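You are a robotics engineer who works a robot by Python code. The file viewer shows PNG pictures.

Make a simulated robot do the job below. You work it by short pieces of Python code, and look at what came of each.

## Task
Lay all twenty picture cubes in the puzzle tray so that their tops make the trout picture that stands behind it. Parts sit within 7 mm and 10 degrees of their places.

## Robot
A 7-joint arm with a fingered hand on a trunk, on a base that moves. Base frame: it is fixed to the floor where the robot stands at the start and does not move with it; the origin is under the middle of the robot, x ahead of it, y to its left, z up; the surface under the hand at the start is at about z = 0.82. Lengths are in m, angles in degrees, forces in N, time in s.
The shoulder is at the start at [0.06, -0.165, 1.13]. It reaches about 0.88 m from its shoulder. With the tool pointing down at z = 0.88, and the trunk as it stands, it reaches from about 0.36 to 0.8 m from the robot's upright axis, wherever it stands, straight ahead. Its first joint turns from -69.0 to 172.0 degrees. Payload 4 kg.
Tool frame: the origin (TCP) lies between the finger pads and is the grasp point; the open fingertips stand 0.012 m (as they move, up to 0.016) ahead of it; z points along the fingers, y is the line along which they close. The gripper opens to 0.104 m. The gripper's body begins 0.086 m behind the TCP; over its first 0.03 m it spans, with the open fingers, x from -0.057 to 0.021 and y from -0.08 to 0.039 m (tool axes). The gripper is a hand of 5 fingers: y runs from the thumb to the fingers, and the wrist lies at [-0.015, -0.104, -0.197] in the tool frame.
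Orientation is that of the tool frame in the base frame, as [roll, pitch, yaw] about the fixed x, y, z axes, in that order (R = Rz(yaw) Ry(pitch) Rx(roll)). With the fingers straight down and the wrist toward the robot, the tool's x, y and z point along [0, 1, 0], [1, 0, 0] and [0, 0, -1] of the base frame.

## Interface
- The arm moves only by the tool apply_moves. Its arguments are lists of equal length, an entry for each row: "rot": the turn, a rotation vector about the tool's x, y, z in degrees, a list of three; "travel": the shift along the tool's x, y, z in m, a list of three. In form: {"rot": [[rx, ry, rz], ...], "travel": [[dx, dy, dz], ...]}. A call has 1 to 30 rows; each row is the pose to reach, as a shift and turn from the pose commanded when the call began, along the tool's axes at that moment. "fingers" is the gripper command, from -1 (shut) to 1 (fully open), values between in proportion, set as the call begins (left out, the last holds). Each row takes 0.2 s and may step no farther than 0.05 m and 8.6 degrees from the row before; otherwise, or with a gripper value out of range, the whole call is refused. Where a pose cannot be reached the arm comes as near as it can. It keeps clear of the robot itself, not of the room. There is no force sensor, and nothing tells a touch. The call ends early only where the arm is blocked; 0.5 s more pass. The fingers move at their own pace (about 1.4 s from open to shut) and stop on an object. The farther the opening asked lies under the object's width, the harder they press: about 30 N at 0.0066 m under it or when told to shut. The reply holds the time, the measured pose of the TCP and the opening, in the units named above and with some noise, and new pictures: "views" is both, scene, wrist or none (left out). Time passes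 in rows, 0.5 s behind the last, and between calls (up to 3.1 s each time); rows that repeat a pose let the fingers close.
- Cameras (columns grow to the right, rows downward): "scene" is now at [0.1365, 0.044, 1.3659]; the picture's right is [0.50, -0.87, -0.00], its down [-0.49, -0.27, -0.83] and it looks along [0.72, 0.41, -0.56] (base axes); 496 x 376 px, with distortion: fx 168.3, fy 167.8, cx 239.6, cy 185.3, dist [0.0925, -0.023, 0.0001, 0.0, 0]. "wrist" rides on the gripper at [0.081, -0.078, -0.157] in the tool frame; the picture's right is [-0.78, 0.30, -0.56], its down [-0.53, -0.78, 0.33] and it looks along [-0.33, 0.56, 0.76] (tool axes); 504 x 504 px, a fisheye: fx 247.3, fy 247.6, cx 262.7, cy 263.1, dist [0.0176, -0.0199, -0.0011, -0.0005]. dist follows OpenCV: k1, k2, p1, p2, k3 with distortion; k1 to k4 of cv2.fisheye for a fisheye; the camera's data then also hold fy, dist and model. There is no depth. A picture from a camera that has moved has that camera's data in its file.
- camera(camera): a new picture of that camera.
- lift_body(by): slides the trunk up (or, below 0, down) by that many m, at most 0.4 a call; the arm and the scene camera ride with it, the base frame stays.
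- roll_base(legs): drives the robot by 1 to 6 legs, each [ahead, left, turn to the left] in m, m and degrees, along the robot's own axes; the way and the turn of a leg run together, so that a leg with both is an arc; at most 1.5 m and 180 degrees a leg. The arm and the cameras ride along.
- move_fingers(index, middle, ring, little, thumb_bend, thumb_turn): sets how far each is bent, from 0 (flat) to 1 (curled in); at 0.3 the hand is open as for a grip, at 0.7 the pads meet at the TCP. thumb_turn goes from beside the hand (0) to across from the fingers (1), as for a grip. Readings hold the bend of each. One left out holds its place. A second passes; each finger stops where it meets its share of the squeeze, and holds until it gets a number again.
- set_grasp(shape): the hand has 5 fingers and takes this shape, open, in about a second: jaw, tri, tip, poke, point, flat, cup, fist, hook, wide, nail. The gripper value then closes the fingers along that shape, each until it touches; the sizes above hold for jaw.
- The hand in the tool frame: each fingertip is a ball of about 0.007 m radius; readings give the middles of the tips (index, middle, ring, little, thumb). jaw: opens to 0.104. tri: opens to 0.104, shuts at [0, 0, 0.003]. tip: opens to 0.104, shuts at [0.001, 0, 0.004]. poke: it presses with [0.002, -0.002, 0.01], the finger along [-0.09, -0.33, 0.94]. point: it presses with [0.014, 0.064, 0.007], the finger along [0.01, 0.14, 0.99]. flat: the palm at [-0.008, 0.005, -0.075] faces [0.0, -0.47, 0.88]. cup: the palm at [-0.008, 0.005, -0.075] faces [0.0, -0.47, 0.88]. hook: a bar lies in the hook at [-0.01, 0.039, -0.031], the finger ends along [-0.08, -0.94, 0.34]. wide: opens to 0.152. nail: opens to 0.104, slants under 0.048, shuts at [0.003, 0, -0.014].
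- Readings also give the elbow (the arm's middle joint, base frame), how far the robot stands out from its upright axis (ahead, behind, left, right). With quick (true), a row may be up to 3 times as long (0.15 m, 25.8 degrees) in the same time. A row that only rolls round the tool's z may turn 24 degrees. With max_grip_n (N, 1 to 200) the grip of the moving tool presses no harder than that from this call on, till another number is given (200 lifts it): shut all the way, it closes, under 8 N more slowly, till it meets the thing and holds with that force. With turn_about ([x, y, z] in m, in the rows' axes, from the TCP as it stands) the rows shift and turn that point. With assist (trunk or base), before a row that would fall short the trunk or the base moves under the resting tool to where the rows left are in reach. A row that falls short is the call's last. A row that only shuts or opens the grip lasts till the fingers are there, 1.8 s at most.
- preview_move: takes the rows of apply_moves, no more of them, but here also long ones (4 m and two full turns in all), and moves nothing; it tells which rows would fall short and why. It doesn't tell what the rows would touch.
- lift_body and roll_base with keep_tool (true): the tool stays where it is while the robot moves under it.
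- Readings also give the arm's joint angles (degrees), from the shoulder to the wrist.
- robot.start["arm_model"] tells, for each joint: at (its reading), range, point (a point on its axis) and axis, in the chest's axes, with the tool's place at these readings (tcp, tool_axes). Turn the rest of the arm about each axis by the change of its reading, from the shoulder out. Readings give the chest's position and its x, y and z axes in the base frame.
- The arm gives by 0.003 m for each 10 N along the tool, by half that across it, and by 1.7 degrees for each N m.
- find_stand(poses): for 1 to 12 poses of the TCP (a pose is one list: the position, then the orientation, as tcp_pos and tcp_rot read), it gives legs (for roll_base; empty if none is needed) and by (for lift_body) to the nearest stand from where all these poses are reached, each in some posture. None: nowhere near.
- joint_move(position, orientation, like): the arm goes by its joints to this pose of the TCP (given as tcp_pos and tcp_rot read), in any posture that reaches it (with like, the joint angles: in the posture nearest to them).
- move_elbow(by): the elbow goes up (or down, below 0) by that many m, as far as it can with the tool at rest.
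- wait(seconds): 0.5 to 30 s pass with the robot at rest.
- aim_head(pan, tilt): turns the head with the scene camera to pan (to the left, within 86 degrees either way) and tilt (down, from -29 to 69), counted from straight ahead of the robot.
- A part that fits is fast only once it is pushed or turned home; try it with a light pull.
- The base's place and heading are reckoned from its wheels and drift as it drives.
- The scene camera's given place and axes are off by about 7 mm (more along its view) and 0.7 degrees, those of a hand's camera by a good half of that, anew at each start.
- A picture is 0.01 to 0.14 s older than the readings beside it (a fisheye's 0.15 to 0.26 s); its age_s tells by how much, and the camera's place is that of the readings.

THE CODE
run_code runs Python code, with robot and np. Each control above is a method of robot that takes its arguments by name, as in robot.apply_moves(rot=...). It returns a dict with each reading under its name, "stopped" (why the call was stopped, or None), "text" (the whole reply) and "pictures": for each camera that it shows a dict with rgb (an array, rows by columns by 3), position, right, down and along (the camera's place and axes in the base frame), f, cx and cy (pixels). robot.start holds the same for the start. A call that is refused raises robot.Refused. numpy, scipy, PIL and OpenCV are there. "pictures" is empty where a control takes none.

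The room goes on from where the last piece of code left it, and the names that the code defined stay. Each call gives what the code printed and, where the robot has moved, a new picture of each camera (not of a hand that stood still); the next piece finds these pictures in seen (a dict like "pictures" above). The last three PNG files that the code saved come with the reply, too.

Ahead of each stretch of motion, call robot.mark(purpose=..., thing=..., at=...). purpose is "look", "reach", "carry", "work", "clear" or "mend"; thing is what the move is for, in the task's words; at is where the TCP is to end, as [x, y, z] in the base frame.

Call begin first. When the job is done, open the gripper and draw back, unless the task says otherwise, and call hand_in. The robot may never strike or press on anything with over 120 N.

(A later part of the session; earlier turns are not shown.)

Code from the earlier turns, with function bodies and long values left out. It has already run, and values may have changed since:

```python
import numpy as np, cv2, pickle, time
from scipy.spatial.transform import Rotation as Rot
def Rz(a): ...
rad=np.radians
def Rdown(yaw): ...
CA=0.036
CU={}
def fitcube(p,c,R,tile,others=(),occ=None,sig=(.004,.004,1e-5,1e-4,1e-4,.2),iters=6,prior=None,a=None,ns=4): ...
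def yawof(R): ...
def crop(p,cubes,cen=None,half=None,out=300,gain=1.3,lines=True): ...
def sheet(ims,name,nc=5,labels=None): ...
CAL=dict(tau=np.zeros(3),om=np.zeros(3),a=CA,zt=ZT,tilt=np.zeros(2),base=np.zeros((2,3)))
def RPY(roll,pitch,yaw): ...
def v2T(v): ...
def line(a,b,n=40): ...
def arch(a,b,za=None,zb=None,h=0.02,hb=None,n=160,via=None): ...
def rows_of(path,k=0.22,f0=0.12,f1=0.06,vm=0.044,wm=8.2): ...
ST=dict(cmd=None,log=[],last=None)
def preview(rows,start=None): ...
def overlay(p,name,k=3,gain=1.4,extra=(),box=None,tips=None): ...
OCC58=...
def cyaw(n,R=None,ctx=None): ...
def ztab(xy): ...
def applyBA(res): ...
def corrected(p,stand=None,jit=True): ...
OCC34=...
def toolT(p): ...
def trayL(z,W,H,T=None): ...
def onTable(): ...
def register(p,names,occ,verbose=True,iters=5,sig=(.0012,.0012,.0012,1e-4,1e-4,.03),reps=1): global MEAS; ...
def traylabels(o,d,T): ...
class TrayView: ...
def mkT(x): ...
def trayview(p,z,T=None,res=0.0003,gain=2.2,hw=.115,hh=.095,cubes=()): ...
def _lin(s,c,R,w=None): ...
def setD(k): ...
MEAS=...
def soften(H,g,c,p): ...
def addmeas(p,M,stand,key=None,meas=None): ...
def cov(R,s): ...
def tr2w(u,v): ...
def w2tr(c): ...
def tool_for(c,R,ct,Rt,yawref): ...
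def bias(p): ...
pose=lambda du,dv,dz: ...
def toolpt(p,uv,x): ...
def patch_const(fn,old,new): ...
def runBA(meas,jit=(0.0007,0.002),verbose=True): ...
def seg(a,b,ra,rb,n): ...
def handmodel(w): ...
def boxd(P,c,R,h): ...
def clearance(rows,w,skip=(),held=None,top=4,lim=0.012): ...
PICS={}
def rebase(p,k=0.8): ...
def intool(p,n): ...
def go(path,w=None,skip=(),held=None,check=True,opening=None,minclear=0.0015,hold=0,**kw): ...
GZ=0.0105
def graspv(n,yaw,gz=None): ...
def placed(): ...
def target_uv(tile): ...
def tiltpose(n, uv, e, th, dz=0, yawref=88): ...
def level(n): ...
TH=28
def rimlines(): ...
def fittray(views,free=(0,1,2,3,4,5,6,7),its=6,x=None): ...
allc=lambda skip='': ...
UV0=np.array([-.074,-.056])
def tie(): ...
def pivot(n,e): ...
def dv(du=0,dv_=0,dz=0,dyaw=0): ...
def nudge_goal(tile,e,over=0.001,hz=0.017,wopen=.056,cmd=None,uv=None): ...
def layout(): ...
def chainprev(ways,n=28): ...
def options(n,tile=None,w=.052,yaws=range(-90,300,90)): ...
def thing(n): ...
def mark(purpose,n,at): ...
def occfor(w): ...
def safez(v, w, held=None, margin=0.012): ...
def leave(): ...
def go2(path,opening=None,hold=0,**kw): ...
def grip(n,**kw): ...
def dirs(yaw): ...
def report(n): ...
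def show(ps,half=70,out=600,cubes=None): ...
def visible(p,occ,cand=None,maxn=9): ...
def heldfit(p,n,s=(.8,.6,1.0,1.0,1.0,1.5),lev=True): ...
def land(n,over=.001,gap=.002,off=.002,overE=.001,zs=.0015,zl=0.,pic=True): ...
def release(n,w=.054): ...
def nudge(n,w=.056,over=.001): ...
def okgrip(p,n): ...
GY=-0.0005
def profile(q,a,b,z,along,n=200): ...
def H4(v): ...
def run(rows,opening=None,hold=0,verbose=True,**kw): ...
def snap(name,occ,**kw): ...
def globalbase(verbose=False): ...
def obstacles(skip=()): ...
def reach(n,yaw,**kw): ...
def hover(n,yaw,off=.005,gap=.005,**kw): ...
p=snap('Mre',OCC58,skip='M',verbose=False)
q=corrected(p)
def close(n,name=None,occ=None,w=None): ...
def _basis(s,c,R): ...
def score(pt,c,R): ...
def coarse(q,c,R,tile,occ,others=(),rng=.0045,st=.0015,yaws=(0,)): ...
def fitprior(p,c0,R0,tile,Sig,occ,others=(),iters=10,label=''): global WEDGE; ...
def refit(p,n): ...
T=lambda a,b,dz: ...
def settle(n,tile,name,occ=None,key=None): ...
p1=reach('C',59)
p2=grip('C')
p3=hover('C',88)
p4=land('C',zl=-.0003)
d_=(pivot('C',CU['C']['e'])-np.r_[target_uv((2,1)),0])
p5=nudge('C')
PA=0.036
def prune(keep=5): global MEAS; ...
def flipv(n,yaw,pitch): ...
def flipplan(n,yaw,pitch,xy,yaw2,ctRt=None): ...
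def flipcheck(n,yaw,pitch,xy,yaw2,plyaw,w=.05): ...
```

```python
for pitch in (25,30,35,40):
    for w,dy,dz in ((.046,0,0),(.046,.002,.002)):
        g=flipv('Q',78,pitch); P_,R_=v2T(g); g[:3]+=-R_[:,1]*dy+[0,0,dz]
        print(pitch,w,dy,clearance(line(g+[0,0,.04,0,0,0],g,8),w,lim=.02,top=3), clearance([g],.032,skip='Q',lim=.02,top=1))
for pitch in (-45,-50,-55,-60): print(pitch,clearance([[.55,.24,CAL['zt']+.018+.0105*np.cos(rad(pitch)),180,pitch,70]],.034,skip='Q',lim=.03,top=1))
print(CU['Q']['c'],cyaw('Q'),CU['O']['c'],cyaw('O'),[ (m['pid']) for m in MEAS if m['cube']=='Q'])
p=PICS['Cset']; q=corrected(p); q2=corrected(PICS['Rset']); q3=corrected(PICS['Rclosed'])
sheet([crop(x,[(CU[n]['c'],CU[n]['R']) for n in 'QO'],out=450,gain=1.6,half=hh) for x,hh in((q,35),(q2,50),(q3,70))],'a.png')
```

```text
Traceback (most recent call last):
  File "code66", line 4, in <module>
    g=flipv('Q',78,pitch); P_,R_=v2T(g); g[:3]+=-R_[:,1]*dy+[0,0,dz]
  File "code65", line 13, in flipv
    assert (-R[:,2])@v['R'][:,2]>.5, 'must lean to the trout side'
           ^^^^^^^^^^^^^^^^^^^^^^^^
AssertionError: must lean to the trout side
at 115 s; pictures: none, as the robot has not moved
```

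```python
def flipv(n,yaw,pitch):
    v=CU[n]; y=cyaw(n); y=y+90*np.round((yaw-y)/90); R=RPY(180,pitch,y)
    assert (-R[:,2])@v['R'][:,2]>.3, 'must lean to the trout side'
    return np.r_[v['c']-R@[0,GY,GZ],180,pitch,y]
for pitch in (25,30,35,40):
    for w,dy,dz in ((.046,0,0),(.046,.002,.002)):
        g=flipv('Q',78,pitch); P_,R_=v2T(g); g[:3]+=-R_[:,1]*dy+[0,0,dz]
        print(pitch,w,dy,clearance(line(g+[0,0,.04,0,0,0],g,8),w,lim=.02,top=3), clearance([g],.032,skip='Q',lim=.02,top=1))
for pitch in (-45,-50,-55,-60): print(pitch,clearance([[.55,.24,CAL['zt']+.018+.0105*np.cos(rad(pitch)),180,pitch,70]],.034,skip='Q',lim=.03,top=1))
print(CU['Q']['c'],cyaw('Q'),CU['O']['c'],cyaw('O'),[ (m['pid']) for m in MEAS if m['cube']=='Q'])
p=PICS['Cset']; q=corrected(p); q2=corrected(PICS['Rset']); q3=corrected(PICS['Rclosed'])
sheet([crop(x,[(CU[n]['c'],CU[n]['R']) for n in 'QO'],out=450,gain=1.6,half=hh) for x,hh in((q,35),(q2,50),(q3,70))],'a.png')
```

```text
25 0.046 0 [('O', 0.3, 7, (9, 34, -13)), ('Q', 5.3, 6, (0, -30, 3)), ('table', 13.2, 7, (8, 30, 4))] [('O', 5.8, 0, (9, 29, -12))]
25 0.046 0.002 [('O', 2.3, 7, (9, 34, -13)), ('Q', 4.1, 5, (8, 30, 4)), ('table', 15.2, 7, (8, 30, 4))] [('O', 7.8, 0, (9, 29, -12))]
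30 0.046 0 [('O', 0.0, 7, (9, 34, -13)), ('Q', 5.3, 5, (0, -30, 3)), ('table', 12.2, 7, (8, 30, 4))] [('O', 4.4, 0, (9, 31, -25))]
30 0.046 0.002 [('O', 2.0, 7, (9, 34, -13)), ('Q', 4.2, 6, (-9, 30, 4)), ('table', 14.2, 7, (8, 30, 4))] [('O', 7.2, 0, (9, 31, -25))]
35 0.046 0 [('O', -0.3, 7, (9, 35, -26)), ('Q', 5.3, 5, (0, -30, 3)), ('table', 11.3, 7, (8, 30, 4))] [('O', 2.7, 0, (9, 31, -25))]
35 0.046 0.002 [('O', 1.7, 7, (9, 34, -13)), ('Q', 4.1, 5, (8, 30, 4)), ('table', 13.3, 7, (8, 30, 4))] [('O', 5.4, 0, (9, 31, -25))]
40 0.046 0 [('O', -2.4, 7, (9, 35, -26)), ('Q', 5.3, 5, (0, -30, 3)), ('table', 10.3, 7, (8, 30, 4))] [('O', 1.3, 0, (9, 31, -25))]
40 0.046 0.002 [('O', 0.4, 7, (9, 35, -26)), ('Q', 4.1, 5, (8, 30, 4)), ('table', 12.3, 7, (8, 30, 4))] [('O', 3.9, 0, (9, 31, -25))]
-45 [('table', 9.2, 0, (-9, 24, 4))]
-50 [('table', 8.3, 0, (-44, -4, -40))]
-55 [('table', 2.4, 0, (-44, -4, -40))]
-60 [('table', -3.4, 0, (-44, -4, -40))]
[0.5709 0.2294 0.8372] -11.505537107511309 [0.6359 0.2521 0.8372] 90.87166070342505 ['A1', 'Fdown', 'Fset', 'Shov', 'Sdown', 'Sset', 'Rhov', 'Rdown', 'Rset']
at 115 s; pictures: a.png
```

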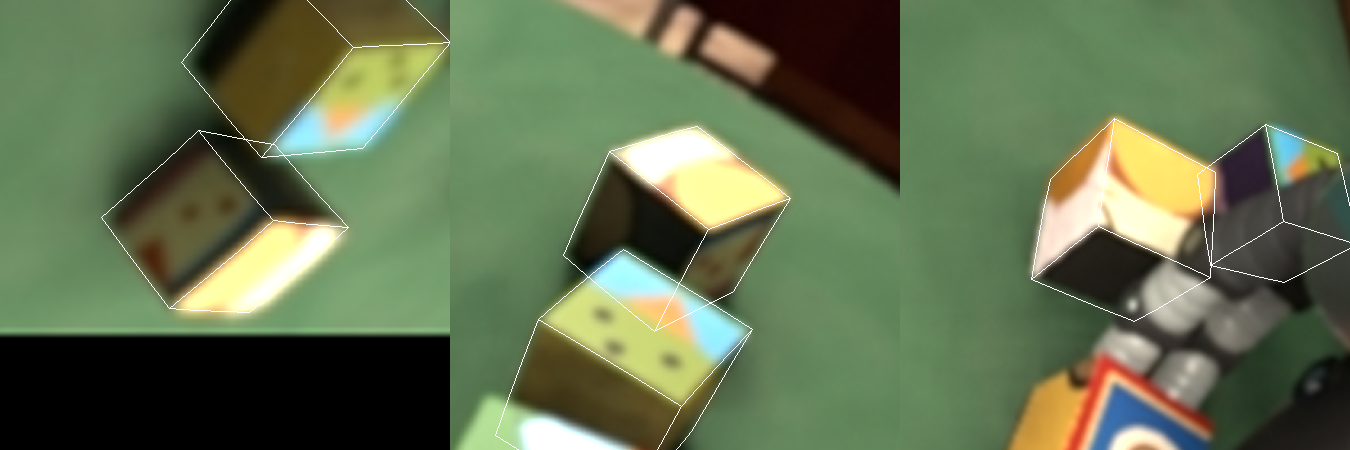

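```python
def qgrasp():
    g=flipv('Q',78,39); P_,R_=v2T(g); g[:3]+=-R_[:,1]*.002+[0,0,.0015]; return g
OCC46=OCC58|OCC34
g=qgrasp(); up=g+[0,0,.028,0,0,0]; globalbase(True)
c1,pre=leave(); path=np.r_[pre,arch(c1,up,za=safez(c1,.056,margin=.004),zb=safez(g,.046,margin=.004),h=.03)]
print(clearance(path[12::4],.056),clearance(path[-50::4],.046)); mark('reach','Q',g)
r=go2(path,opening=.046); ST['w']=.046; ST['back']=None
p=snap('Qpre',OCC46,reps=2); rebase(p,1.); overlay(corrected(p),'w.png',k=3,gain=1.6,box=(0,100,400,504))
print(clearance(line(ST['cmd'],qgrasp(),8),.046,lim=.02))
```

```text
global [-2.3 -0.6 -0.3 -5.6  5.8 -2.4] rms [0.72 0.81 0.94 0.14 0.15 0.16]
[('C', 3.2, 0, (-9, 35, 4)), ('M', 7.2, 0, (8, 35, 4)), ('O', 9.3, 58, (8, 35, 4))] [('Q', 8.8, 12, (8, 30, 4))]
t118.6 n15 err [-2.1 -1.  -0.1] [0.2 0.  0. ] w 0.0444 q [  38   78  -96  131   15 -105  101] el [0.51 0.11 1.22]
BA tau [-0.6  2.5  4. ] [0.4 0.3 0.4] om [ 0.3   0.25 -0.04] res 1.1 a 36.08 zt 819.2(0.5) floor 6.3(0.2) bad [('Shov', 'Q', 6.0)]
Qpre QONR jit [-0.1  0.   0.7  0.9 -0.6 -0.4]
   bias [-0.6 -1.7  1.  -0.  -0.  -0.1]
[('O', 0.6, 7, (9, 35, -26)), ('Q', 4.0, 3, (8, 30, 4)), ('table', 12.0, 7, (8, 30, 4))]
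at 119 s; pictures: scene, wrist, w.png
```

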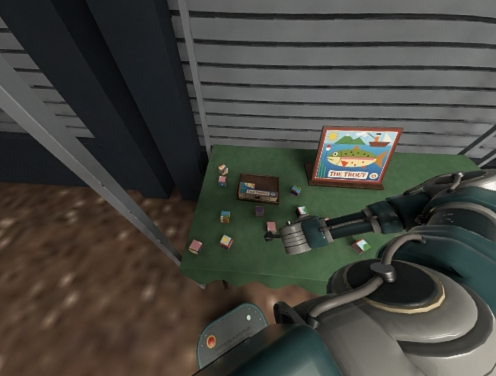

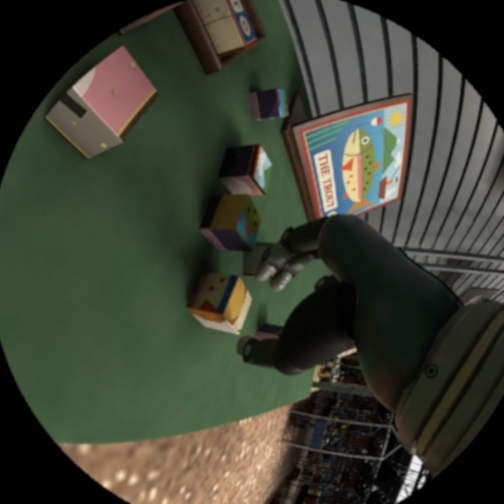

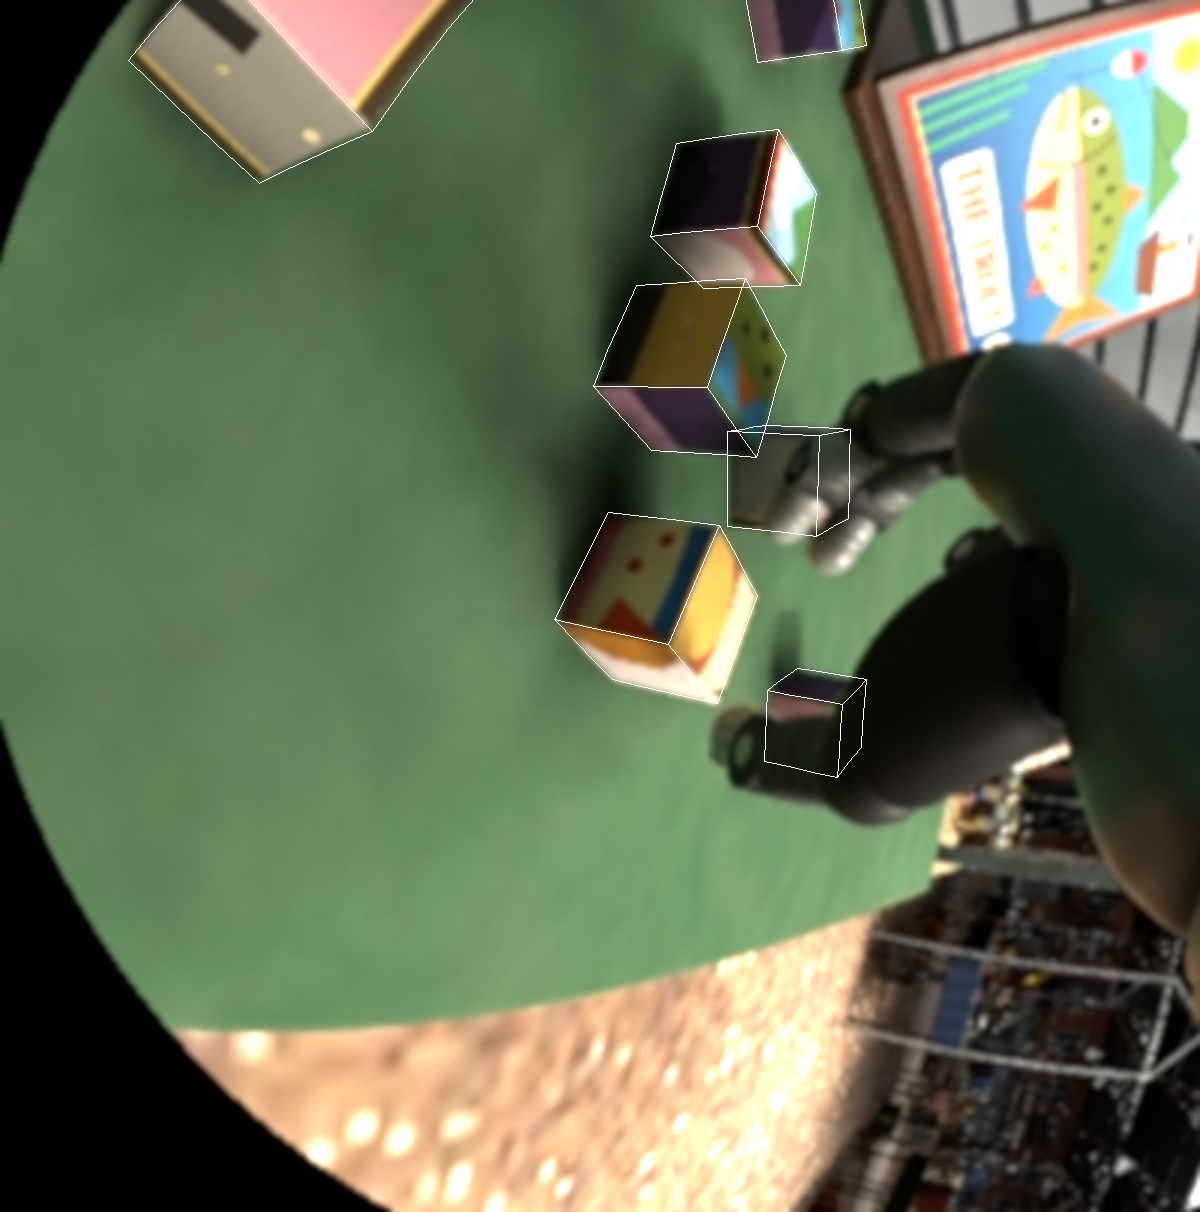

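```python
g=qgrasp(); mid=g+[0,0,.018,0,0,0]
r=run(rows_of(np.r_[line(ST['cmd'],mid),line(mid,g)],k=.1))
p1=snap('Qopen',OCC46); ct,Rt=intool(p1,'Q'); print(ct*1e3); rebase(p1); show([p1],out=800,half=90)
```

```text
t120.0 n5 err [-1.   0.5 -0.2] [ 0.2  0.  -0. ] w 0.0444 q [  39   75 -100  126   14 -103  103] el [0.52 0.12 1.2 ]
BA tau [-0.7  2.6  4.2] [0.3 0.3 0.4] om [ 0.31  0.25 -0.05] res 1.1 a 36.07 zt 818.9(0.5) floor 6.4(0.2) bad [('Shov', 'Q', 6.0)]
Qopen QN jit [-0.8 -0.5  0.5  0.1 -0.7 -0.4]
   bias [ 0.3  0.4 -0.8  0.  -0.1 -0.1]
[ 0.2719  1.4429 11.4426]
at 120 s; pictures: scene, wrist, a.png
```

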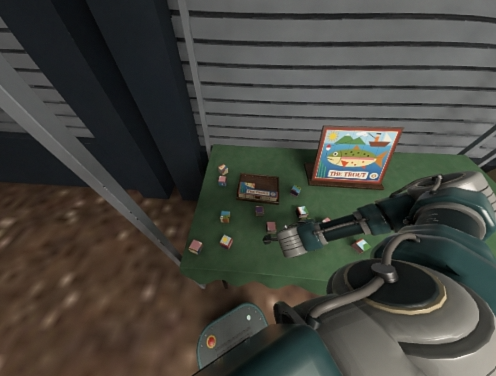

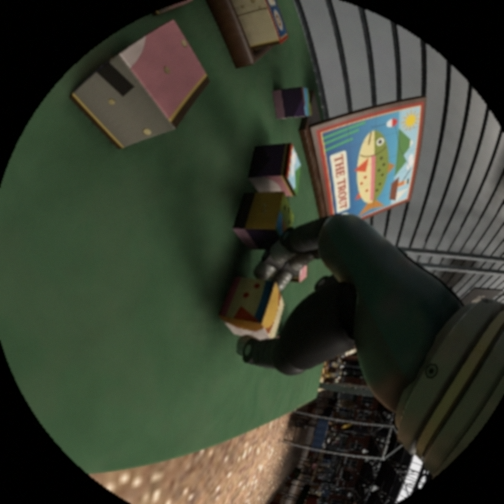

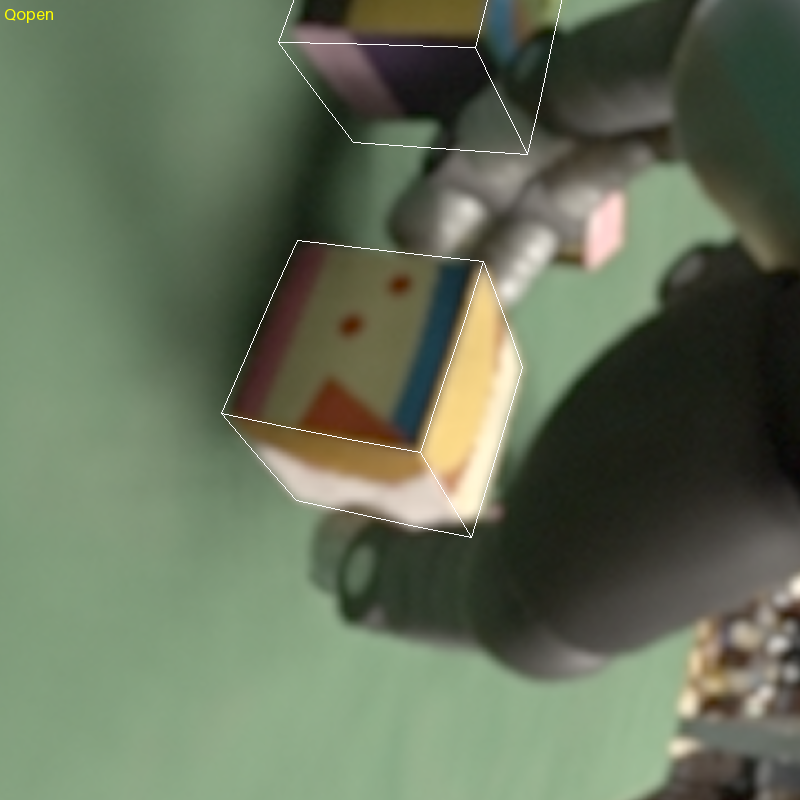

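```python
_hm0=handmodel
def handmodel(w):
    S=_hm0(w); m=(S[:,1]>.02)&(S[:,2]<-.008)&(S[:,2]>-.06)&(S[:,0]>-.015); S[m,3]+=np.where(S[m,2]<-.02,.0035,.0015); return S
CU['O']['key']='O2'; CU['O']['held']=True
p2=grip('Q'); CU['O']['held']=False
def flipset(n,pitch,xy,yaw2,w=.054,h=.012,dz=.0005):
    v=CU[n]; _,s,rg,c,Rc,held=flipplan(n,None,pitch,xy,yaw2,ctRt=(v['ct'],v['Rt'])); s[2]+=dz; c0=ST['cmd']
    path=arch(c0,s,za=safez(c0,.034,held,-.012),zb=s[2]+.012,h=h,hb=h+.012); cl=clearance(path[6::4],.034,held=held,top=6); print('set',np.round(s,4),cl)
    return path,s,rg,c,Rc,cl
path,s,rg,c,Rc,cl=flipset('Q',39,(.553,.232),70); print(clearance(line(s,rg,8),.054,lim=.02)); show([p2])
```

```text
t121.3 n1 err [-1.1  0.2  0.6] [0.2 0.1 0. ] w 0.0322 q [  39   75 -100  126   14 -103  103] el [0.52 0.12 1.2 ]
   bias [ 0.8  0.3 -1.   0.1 -0.   0.1]
Q closed [0.5723 0.2285 0.8369] tool mm [-1.1  2.2 11.4] free turn [-0.3  0.3  1.4] rms 2.4 depth 1.8
   tips [[8.3, 24.4, 4.3], [-8.7, 22.2, 4.6], [0.1, -22.2, 2.9]]
set [  0.5481   0.2251   0.8453 178.5783 -50.9537  71.1048] [('O', 2.1, 0, (9, 31, -25)), ('table', 9.2, 58, (-44, -4, -40))]
[('table', 8.9, 0, (-44, -4, -40)), ('O', 17.1, 7, (9, 37, -13))]
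at 121 s; pictures: scene, wrist, a.png
```

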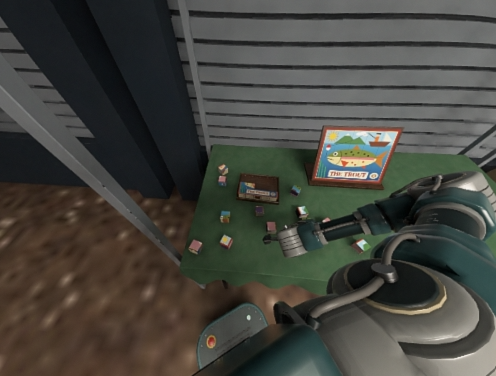

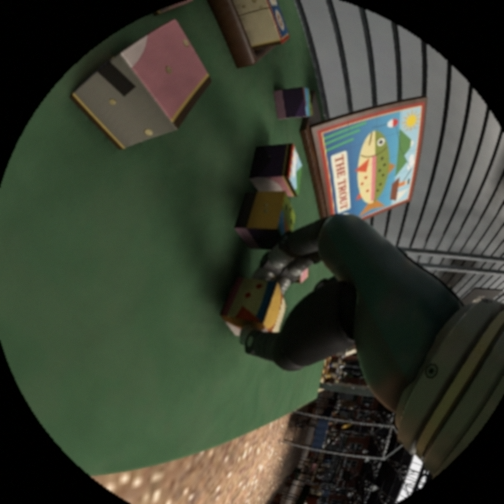

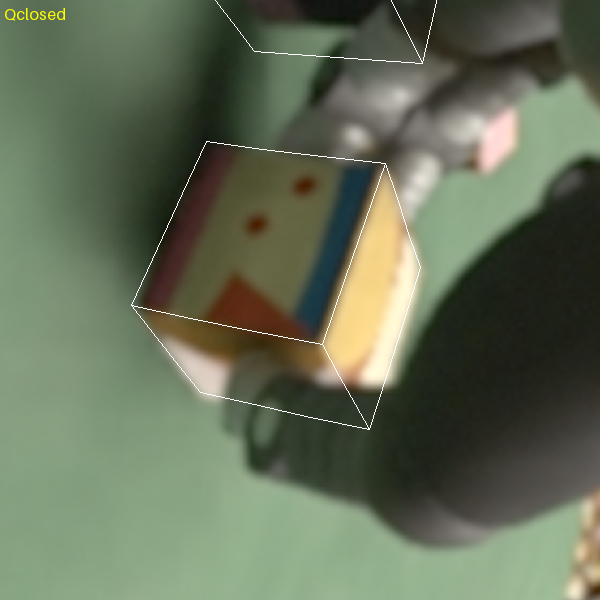

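```python
rebase(p2,.6); path,s,rg,c,Rc,cl=flipset('Q',39,(.553,.232),70)
mark('work','Q',s); r=go2(path)
p3=snap('Qflip',OCC34); f=heldfit(p3,'Q',lev=False,s=(1,1,1,2,2,2)); print(Rot.from_matrix(f['R']).as_euler('xyz',degrees=True),f['c']-c); show([p3],out=800,half=90)
```

```text
set [  0.5481   0.2251   0.8453 178.5783 -50.9537  71.1048] [('O', 1.4, 0, (9, 31, -25)), ('table', 9.2, 58, (-44, -4, -40))]
t129.1 n18 err [-1.6 -1.2 -0.1] [-0.3 -0.1  0.3] w 0.0307 q [-55   8  43 106 110 -34 -21] el [0.11 0.18 1.09]
BA tau [-0.7  2.7  4.3] [0.3 0.2 0.3] om [ 0.31  0.24 -0.05] res 1.1 a 36.07 zt 818.9(0.4) floor 6.3(0.2) bad [('Shov', 'Q', 6.0)]
Qflip TONRLSFE jit [-0.2  0.2 -0.2 -0.1  0.8  0.8]
   bias [-0.2  0.2 -0.4 -0.1 -0.1  0. ]
Q [0.5518 0.2328 0.8368] tool mm [-1.   1.1 11.6] free turn [ 0.4  0.3 -0.8] rms 3.8 depth -2.5
[  0.3629  -0.389  -19.8384] [-0.0012  0.0008 -0.    ]
at 129 s; pictures: scene, wrist, a.png
```

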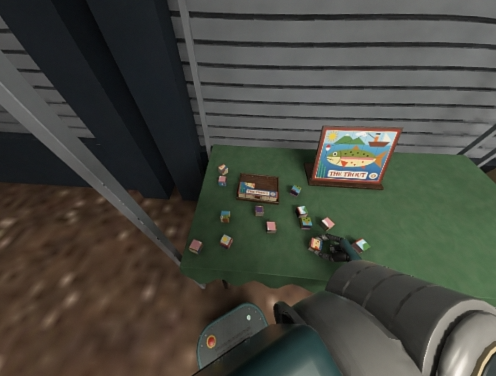

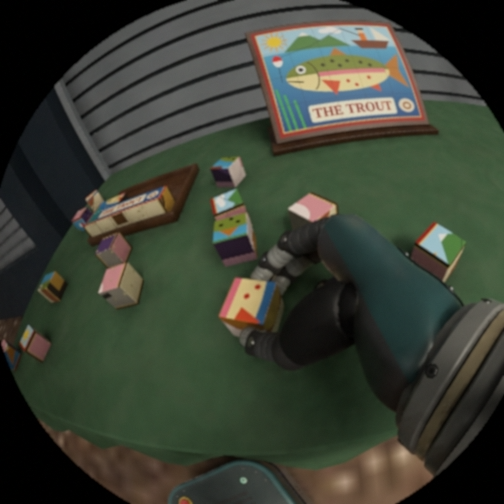

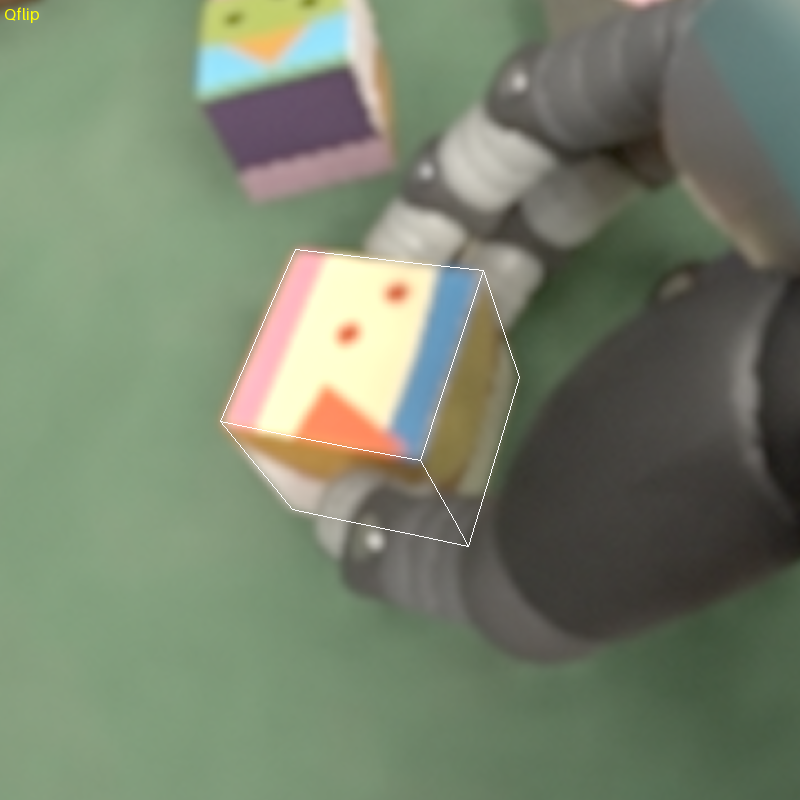

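```python
def unlean(n,yaw,w=.054,key=None,test=None):
    v=CU[n]; v.update(c=np.r_[v['c'][:2],ztab(v['c'])+CA/2],R=Rz(rad(yawof(v['R']))),Rb=np.eye(3),key=key or n+'2',held=False)
    g=graspv(n,yaw); c0=ST['cmd'].copy(); s=np.linspace(0,1,40)[:,None]; path=line(c0,g)+4*s*(1-s)*np.array([0,0,.004,0,0,0])
    cl=clearance(path[::4],w); print('clear',cl)
    if any(c[1]<1.5 for c in cl): raise RuntimeError('too close')
    if test is not None:
        P_,R_=v2T(g); v['ct']=R_.T@(v['c']-P_); v['Rt']=R_.T@v['R']; r_,c_=v['tile']; e,sl=dirs(test); th=TH if (c_>0 if e[0] else r_<3) else 0
        t=tiltpose(n,UV0+[c_*PA,(3-r_)*PA],e,th,yawref=test); rows=np.r_[path[4::5],arch(g,t,za=.885,zb=.885,n=20)[38:62:2],[t]]; tx=preview(rows); print(tx[:300]); assert tx.startswith('every')
    mark('reach',n,g); r=go2(path,opening=w,hold=2); ST['w']=w; ST['back']=None
    p=snap(n+'open2',OCC58,skip=n,verbose=False); q=corrected(p); c1,R1=coarse(q,v['c'],v['R'],v['tile'],OCC58,rng=.003)
    f=fitcube(q,c1,R1,v['tile'],occ=OCC58,sig=(.004,.004,.0003,.01,.01,.1),iters=8); v.update(c=np.r_[f['c'][:2],v['c'][2]],R=Rz(rad(yawof(f['R'])))); p['fit']=f
    ct,Rt=intool(p,n); print(n,'in tool',np.round(ct*1e3,1),'yaw %.1f'%((yawof(Rt)+45)%90-45),'rms %.1f'%f['rms']); rebase(p); tie(); return p
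print('O',CU['O']['c'],cyaw('O'))
rebase(p3,.7); p1=unlean('Q',70,test=-2); show([p1],out=700)
```

```text
O [0.6412 0.2523 0.8368] 93.03715989069359
clear [('table', 8.5, 0, (-44, -4, -40)), ('Q', 8.6, 0, (8, 34, 4))]
every row is in reach
fingertips at the last pose, as now bent (base frame): [[0.803, 0.417, 0.843], [0.785, 0.419, 0.844], [0.769, 0.414, 0.917], [0.758, 0.413, 0.922], [0.796, 0.46, 0.867]]
t133.4 n14 err [ 0.1 -0.4  1.8] [-0.3  0.4  0. ] w 0.0549 q [-47   9  32 132   6 -62  38] el [0.14 0.2  1.05]
   bias [ 0.2  0.5  0.4 -0.2  0.3  0.1]
Q in tool [-0.3 -1.1 10.9] yaw -0.4 rms 4.0
at 133 s; pictures: scene, wrist, a.png
```

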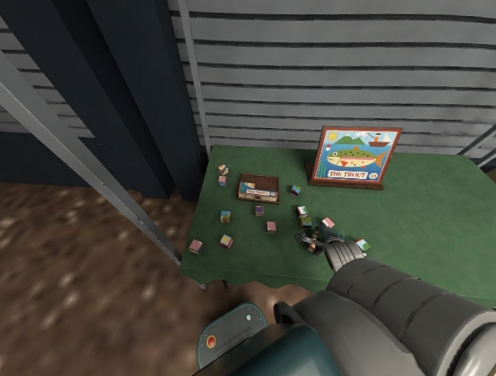

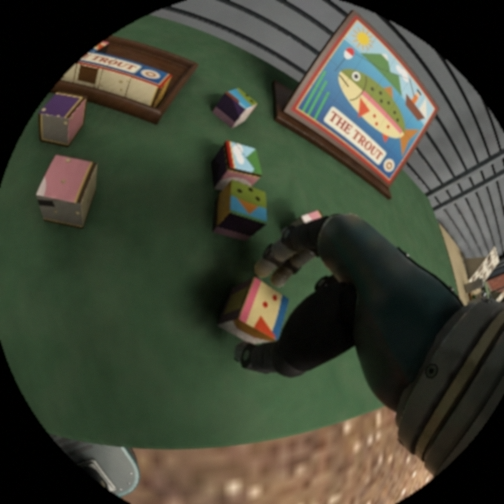

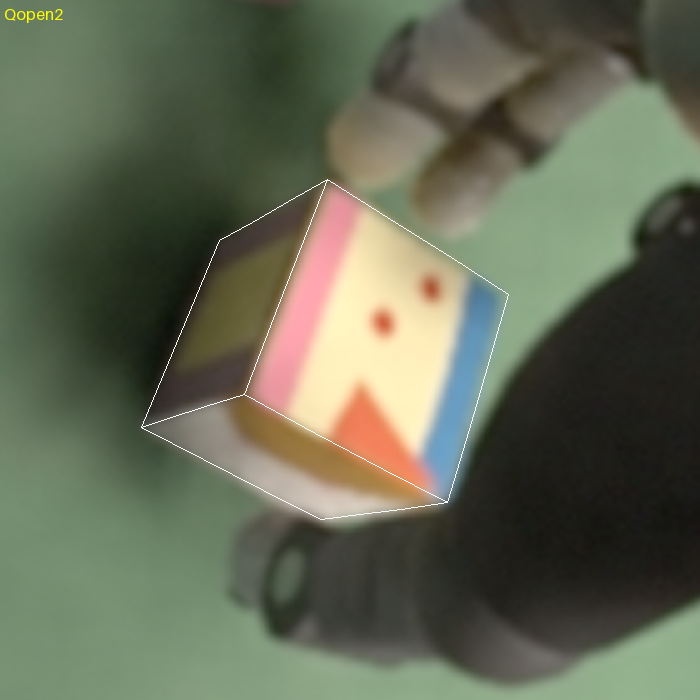

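```python
def handmodel(w):
    S=_hm0(w); m=(S[:,1]>.02)&(S[:,2]<-.008)&(S[:,2]>-.06)&(S[:,0]>-.015); S[m,1]+=np.where(S[m,2]<-.02,.0035,.0015); return S
p2=grip('Q'); p3=hover('Q',-2); show([p2,p3],out=700)
```

```text
t134.5 n1 err [-0.4 -0.8  1.4] [ 0.   0.  -0.1] w 0.0317 q [-47   9  32 132   6 -62  38] el [0.14 0.2  1.05]
   bias [ 0.2 -0.  -0.2  0.   0.1  0. ]
Q closed [0.5529 0.2323 0.8369] tool mm [-0.5  0.5 10.5] free turn [-0.  -1.5 -0.3] rms 4.1 depth -2.9
   tips [[9.9, 23.5, 3.6], [-9.0, 23.5, 3.3], [0.0, -25.4, 3.4]]
clear [('cube-F', 5.0, 54, ''), ('cube-S', 5.3, 58, ''), ('S', 6.9, 59, (-9, 26, -1)), ('R', 8.5, 59, (-9, 31, -12))]
t139.1 n17 err [ 0.3 -0.5 -1.1] [ 0.2 -0.3  0.1] w 0.0316 q [  33   -2   36   83  -30 -107   83] el [0.47 0.47 1.01]
   bias [ 2.   1.2 -2.6  0.1 -0.2  0.3]
Q [0.8046 0.4386 0.8584] tool mm [-0.2 -0.3 11.4] free turn [1.6 0.2 0.8] rms 3.1 depth -2.8
   flat place - target mm [2.6 7.3 9. ]
at 139 s; pictures: scene, wrist, a.png
```

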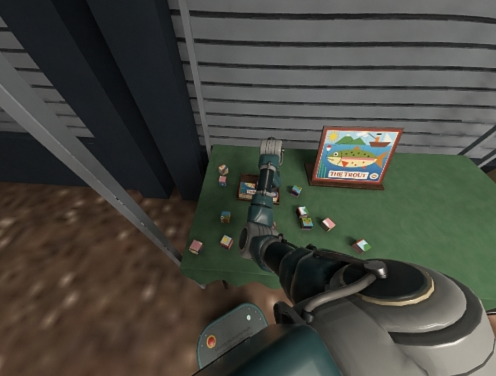

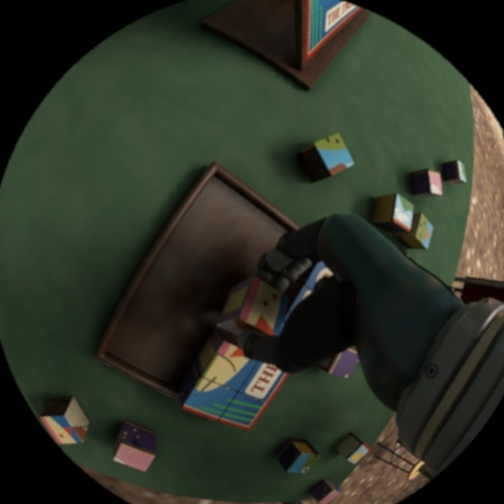

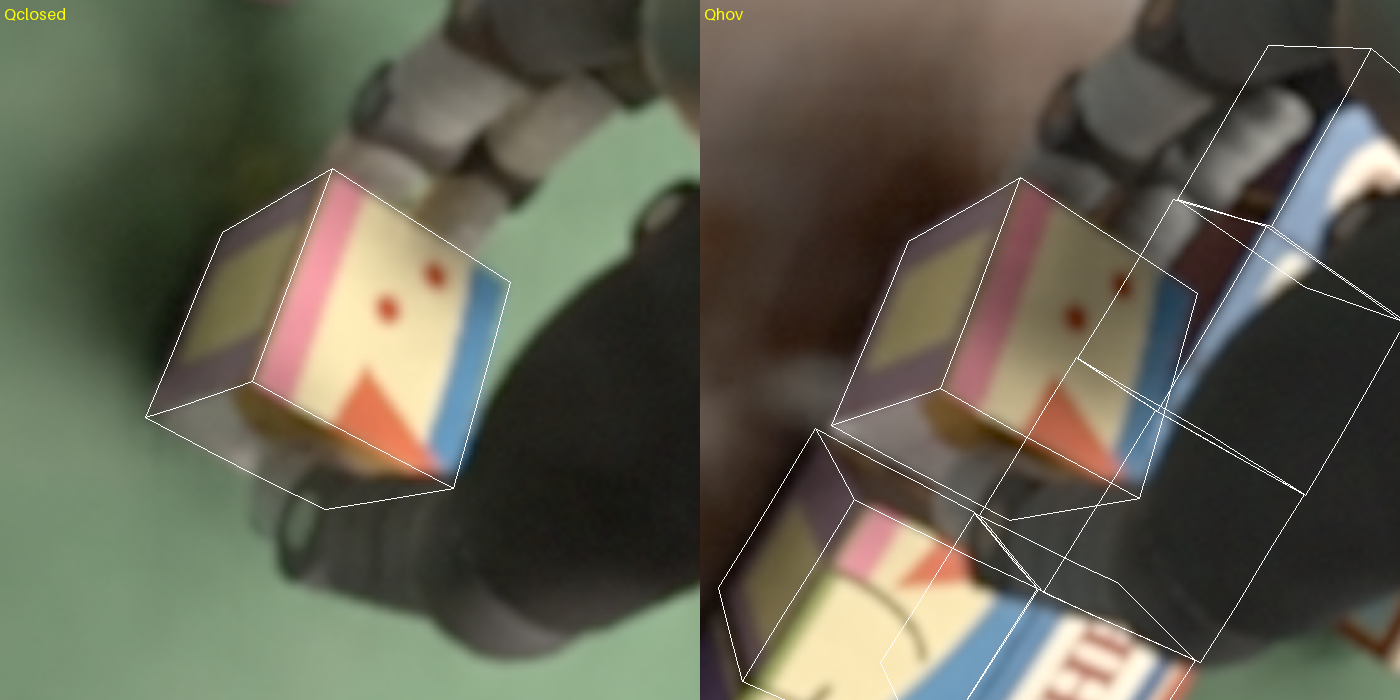

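```python
def nudge(n,w=.056,over=.001,side=.002,hz=.017):
    v=CU[n]; e=v['e']; g=nudge_goal(v['tile'],e,over=over,wopen=w,hz=hz)+dv(*(-v['sl']*side)); c0=ST['cmd'].copy(); mid=c0+(g-c0)*[.3,.3,.8,0,0,0]+dv(*(-v['sl']*side*.5))
    path=np.r_[line(c0,mid),line(mid,g)]; cl=clearance(path[24::4],w); print('nudge',np.round((g-c0)[:3]*1e3,1),cl)
    if any(c[1]<0.3 for c in cl): raise RuntimeError('too close')
    mark('work',n,g); r=run(rows_of(path,k=.07,f1=.04),opening=w,hold=3); ST['w']=w; ST['back']=-e*.004-v['sl']*.002
    p=settle(n,v['tile'],n+'set'); rebase(p,.6); prune(); return p
def checkdown(n):
    v=CU[n]; d_=pivot(n,v['e'])-np.r_[target_uv(v['tile']),0]; a,b=-d_[:2]@v['e'],-d_[:2]@v['sl']
    return (.0003<a<.006 if v['th'] else abs(a)<.0018) and -.002<b<.0015 and d_[2]<.003
p4=land('Q',zl=-.0003); show([p4]); assert checkdown('Q')
p5=nudge('Q'); show([p4,p5],out=700); options('A')
```

```text
t140.7 n6 err [-2.4 -2.2  1.5] [-0.3 -0.  -0.4] w 0.031 q [  30   -1   32   84  -27 -108   86] el [0.46 0.45 1.  ]
   bias [-1.2 -0.8  1.7 -0.4  0.1 -0.2]
Q [0.7958 0.4392 0.8508] tool mm [ 0.4 -0.8 11.6] free turn [ 1.4 -0.   0.6] rms 3.1 depth -2.1
   flat place - target mm [ 2.3 -1.6  1.5]
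nudge [ 3.  23.1  2.9] [('S', 0.7, 0, (-9, 40, -13)), ('R', 1.2, 0, (-9, 40, -13)), ('F', 6.0, 13, (-9, 35, 4)), ('C', 6.6, 0, (0, -35, 3))]
t143.8 n8 err [-1.8 -2.4  2.3] [-0.3  0.2 -0.3] w 0.0571 q [  30    0   28   82  -25 -109   90] el [0.47 0.45 1.01]
   bias [-1.3 -2.1  1.7 -0.4  0.1 -0.3] rms 3.9 vis 0.88 seen CMDLNEOJQ
   M  0.1  0.8 -0.5 | C  0.5  0.6 -0.2 | Q  2.1  0.8 -1.4 |                  |                 
   D -0.0 -0.0 -0.2 | I  0.2  1.4 -0.1 | F  0.2  0.6  0.1 | S  0.1  0.3  0.1 | R  0.5 -0.5  0.1
A pick 44 place -2 tilt 28 [] | would fall short: row 14 (row 14: joint 4 at its end (1 is at the shoulder); short by 0.018 m and 0.0 degrees; another posture of the arm reaches the last pose; with assist the robot looks for a place from which the rows are in reach)
A pick 134 place 88 tilt 28 [] | every row is in reach
A pick 224 place 178 tilt 28 [] | would fall short: row 12, 13, 14, 15, 16, 17, 18, 19, 20 (row 12: the arm is stretched; short by 0.01 m and 9.0 degrees; another posture of the arm reaches the last pose; with assist the robot looks for a place from which the rows are in reach)
A pick -46 place 268 tilt 28 [] | would fall short: row 9, 10, 11, 12, 13, 14, 15, 16, 17, 26, 27, 28 (row 9: the arm is stretched; short by 0.016 m and 4.0 degrees; no clear posture reaches the last pose from here; it does with the base 0.2 m ahead and 0.0 to the left; with assist the robot l
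at 144 s; pictures: scene, wrist, a.png
```

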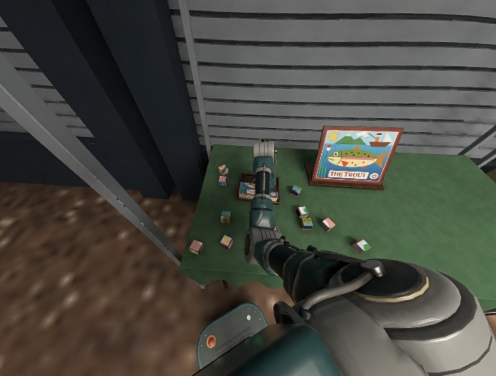

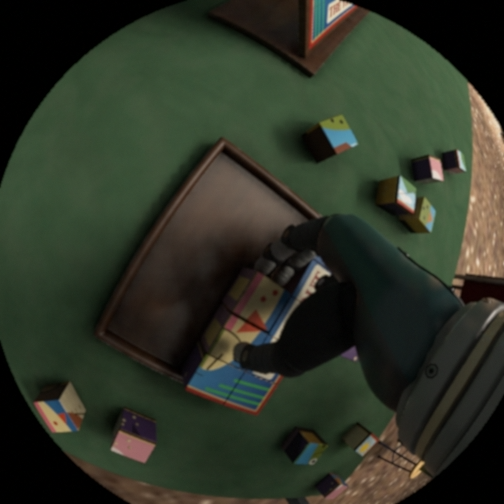

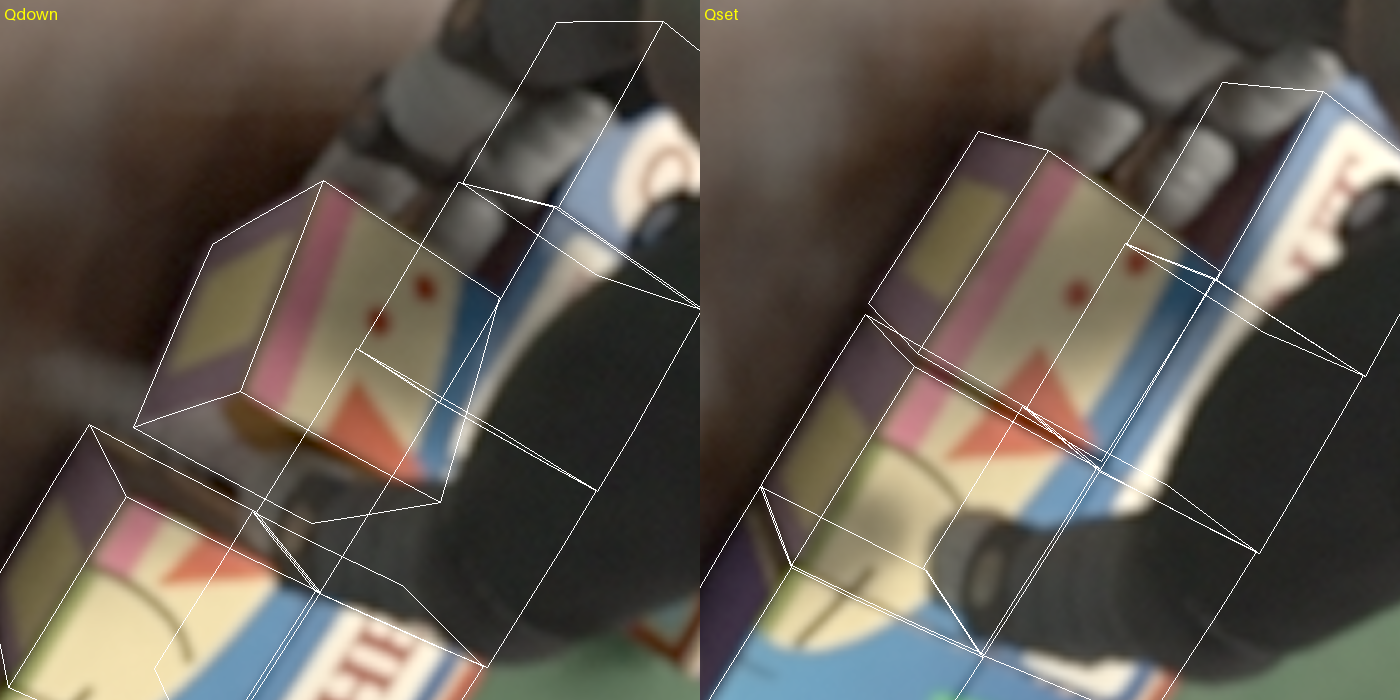

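```python
def tight_uv(tile): r_,c_=tile; return np.minimum(target_uv(tile),UV0+[c_*PA+.0002,(3-r_)*PA+.0005])
def land(n,over=.001,gap=.0025,off=.002,overE=.001,zs=.0018,zl=-.0003):
    v=CU[n]; e,sl,th,yaw=v['e'],v['sl'],v['th'],v['yaw']; uv=target_uv(v['tile']); T=lambda a,b,dz:tiltpose(n,uv-e*a-sl*b,e,th,dz=dz,yawref=yaw)
    ex=tight_uv(v['tile'])-uv; ge=gap if th else -overE-ex@e; gs=-over-ex@sl
    a1=T(gap,off,.008); a2=T(gap,off*.8,zs+.001); a3=T(ge,gs,zs); a4=T(ge,gs,zl)
    c0=ST['cmd']; a1[2]=min(a1[2],c0[2]-.001)
    r=run(np.r_[rows_of(np.r_[line(c0,a1),line(a1,a2)],k=.08,f1=.08),[(a2+a3)/2+[0,0,-.0003,0,0,0],a3,a4]])
    p=snap(n+'down',OCC34,verbose=False); tie(); heldfit(p,n,s=(1.5,1,1.5,1,1,1.5)); report(n); rebase(p,.8); return p
_ng0=nudge_goal
def nudge_goal(tile,e,**kw): return _ng0(tile,e,uv=tight_uv(tile),**kw)
def checkdown(n):
    v=CU[n]; d_=pivot(n,v['e'])-np.r_[target_uv(v['tile']),0]; a=-d_[:2]@v['e']; b=-(pivot(n,v['e'])[:2]-tight_uv(v['tile']))@v['sl']
    return (.0003<a<.006 if v['th'] else abs(a)<.0022) and -.002<b<.002 and d_[2]<.003
p1=reach('A',134); assert okgrip(p1,'A')
p2=grip('A'); p3=hover('A',88); show([p1,p2,p3],out=500)
```

```text
clear [('S', 2.2, 0, (-9, 40, -13)), ('Q', 2.9, 0, (8, 35, 4)), ('R', 8.2, 0, (-9, 40, -13)), ('F', 8.8, 0, (-9, 35, 4))]
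t149.1 n24 err [-1.4 -1.  -0.1] [0.4 0.1 0.1] w 0.0567 q [ 44  15 -11  47  30 -54 -20] el [0.56 0.41 1.07]
   bias [-0.3 -0.2 -1.5  0.1 -0.1  0.2]
A in tool [-0.2  0.1  9.1] yaw 0.2 seen A
t150.4 n1 err [-1.1 -1.2  1.4] [ 0.2  0.2 -0.1] w 0.0309 q [ 44  15 -11  47  30 -54 -20] el [0.56 0.41 1.07]
   bias [1.2 0.1 0.7 0.  0.  0. ]
A closed [0.9151 0.638  0.8369] tool mm [-1.6  0.3 10. ] free turn [ 0.1 -1.5  0.5] rms 4.1 depth -0.9
   tips [[8.5, 21.7, 3.6], [-8.3, 22.0, 3.8], [-0.3, -24.3, 2.8]]
clear [('cube-Q', 4.7, 54, ''), ('cube-S', 9.2, 58, ''), ('cube-R', 10.4, 58, ''), ('cube-F', 11.1, 58, '')]
t153.6 n14 err [-2.4 -0.6 -1.3] [ 0.  -0.1  0.2] w 0.0315 q [ 25  28   4  77  21 -96  21] el [0.51 0.29 1.03]
   bias [-0.8 -0.4  0.9  0.  -0.   0.2]
A [0.8085 0.4089 0.8617] tool mm [-0.9 -0.8 11.4] free turn [-0.8  0.9 -1.1] rms 3.7 depth -3.4
   flat place - target mm [ 4.8  2.5 12.2]
at 154 s; pictures: scene, wrist, a.png
```

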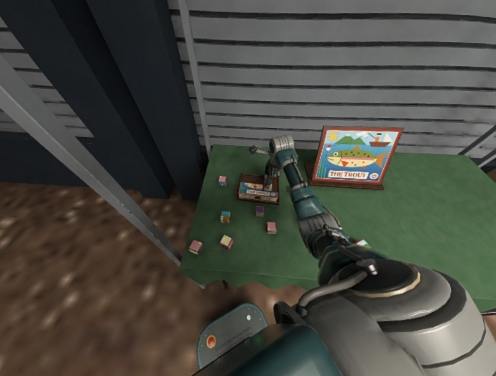

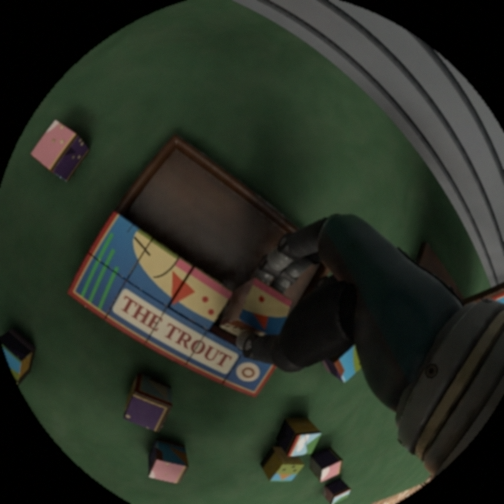

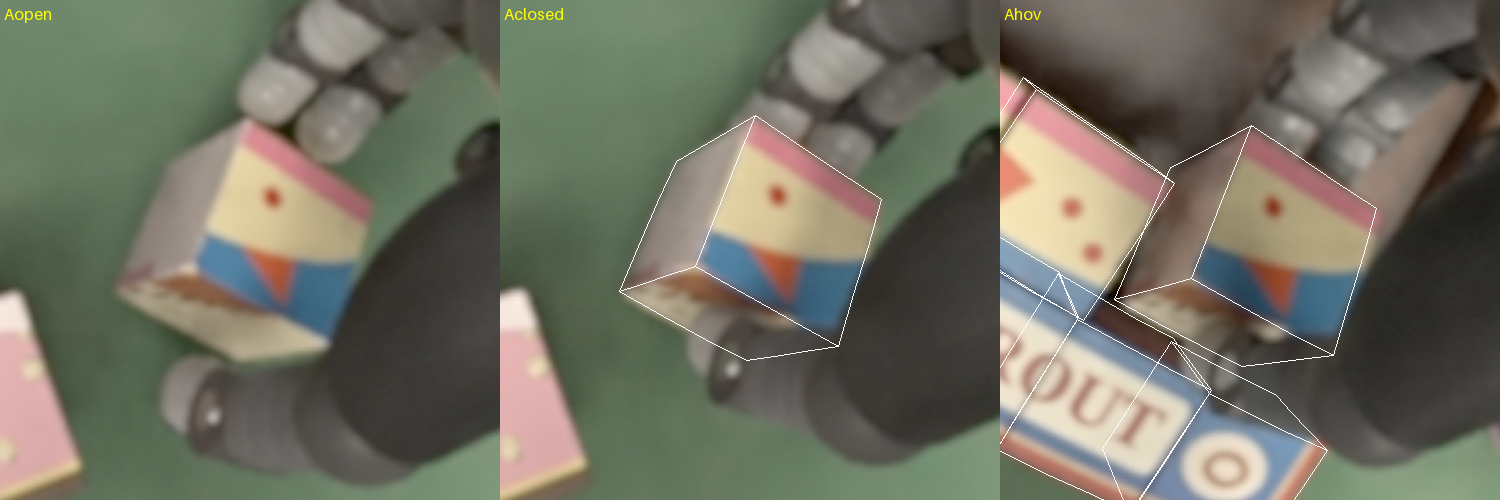

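```python
def rekey(n):
    v=CU[n]; k=v['key'].split('@'); v['key']='%s@%d'%(k[0],int(k[1])+1)
rekey('Q')
p4=land('A'); show([p4]); assert checkdown('A')
p5=nudge('A',over=.0015); show([p4,p5],out=700)
flipcheck('K',73.5,-45,(.60,.66),88,88,w=.054)
```

```text
t155.2 n6 err [ 0.1 -0.7 -0.5] [ 0.   0.  -0.2] w 0.0315 q [ 26  27   3  75  20 -95  22] el [0.51 0.3  1.03]
   bias [ 0.9 -0.3 -1.1 -0.1 -0.  -0.1]
A [0.8093 0.4155 0.8486] tool mm [-1.8 -1.3 11.1] free turn [-0.6  2.2 -1.1] rms 3.7 depth -1.2
   flat place - target mm [-0.4  3.1 -0.8]
nudge [-25.6  -0.9   3.9] [('Q', 4.3, 13, (8, 35, 4)), ('S', 6.0, 0, (0, -35, 3)), ('floor', 7.6, 0, (8, 35, 4))]
t158.3 n8 err [-1.2 -0.6  1. ] [-0.1  0.1 -0. ] w 0.0569 q [ 21  27   4  83  20 -98  24] el [0.49 0.29 1.02]
   bias [ 0.3 -0.2  0.2 -0.   0.1 -0. ] rms 2.5 vis 0.61 seen CMIQDFGHA
   M  0.2  0.7 -0.4 | C  0.6  0.6 -0.1 | Q  0.5  0.9 -0.0 | A  0.7 -0.1 -0.5 |                 
   D -0.0 -0.0 -0.3 | I  0.4  0.7 -0.1 | F  0.3  0.2  0.0 | S  0.3 -0.0 -0.0 | R  0.5 -0.6  0.1
K [  0.503   0.671   0.844 180.    -45.     73.695] 
 pick [('J', 8.6, 7, (-44, 19, -57)), ('K', 9.2, 5, (0, -34, 3)), ('table', 9.3, 7, (-9, 34, 4))] 
 set [('pole', -40.3, 1, (-15, -104, -197)), ('table', 9.5, 0, (8, 34, 4))]
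 place [  0.81    0.38    0.859 208.      0.     87.55 ] every row is in reach
at 158 s; pictures: scene, wrist, a.png
```

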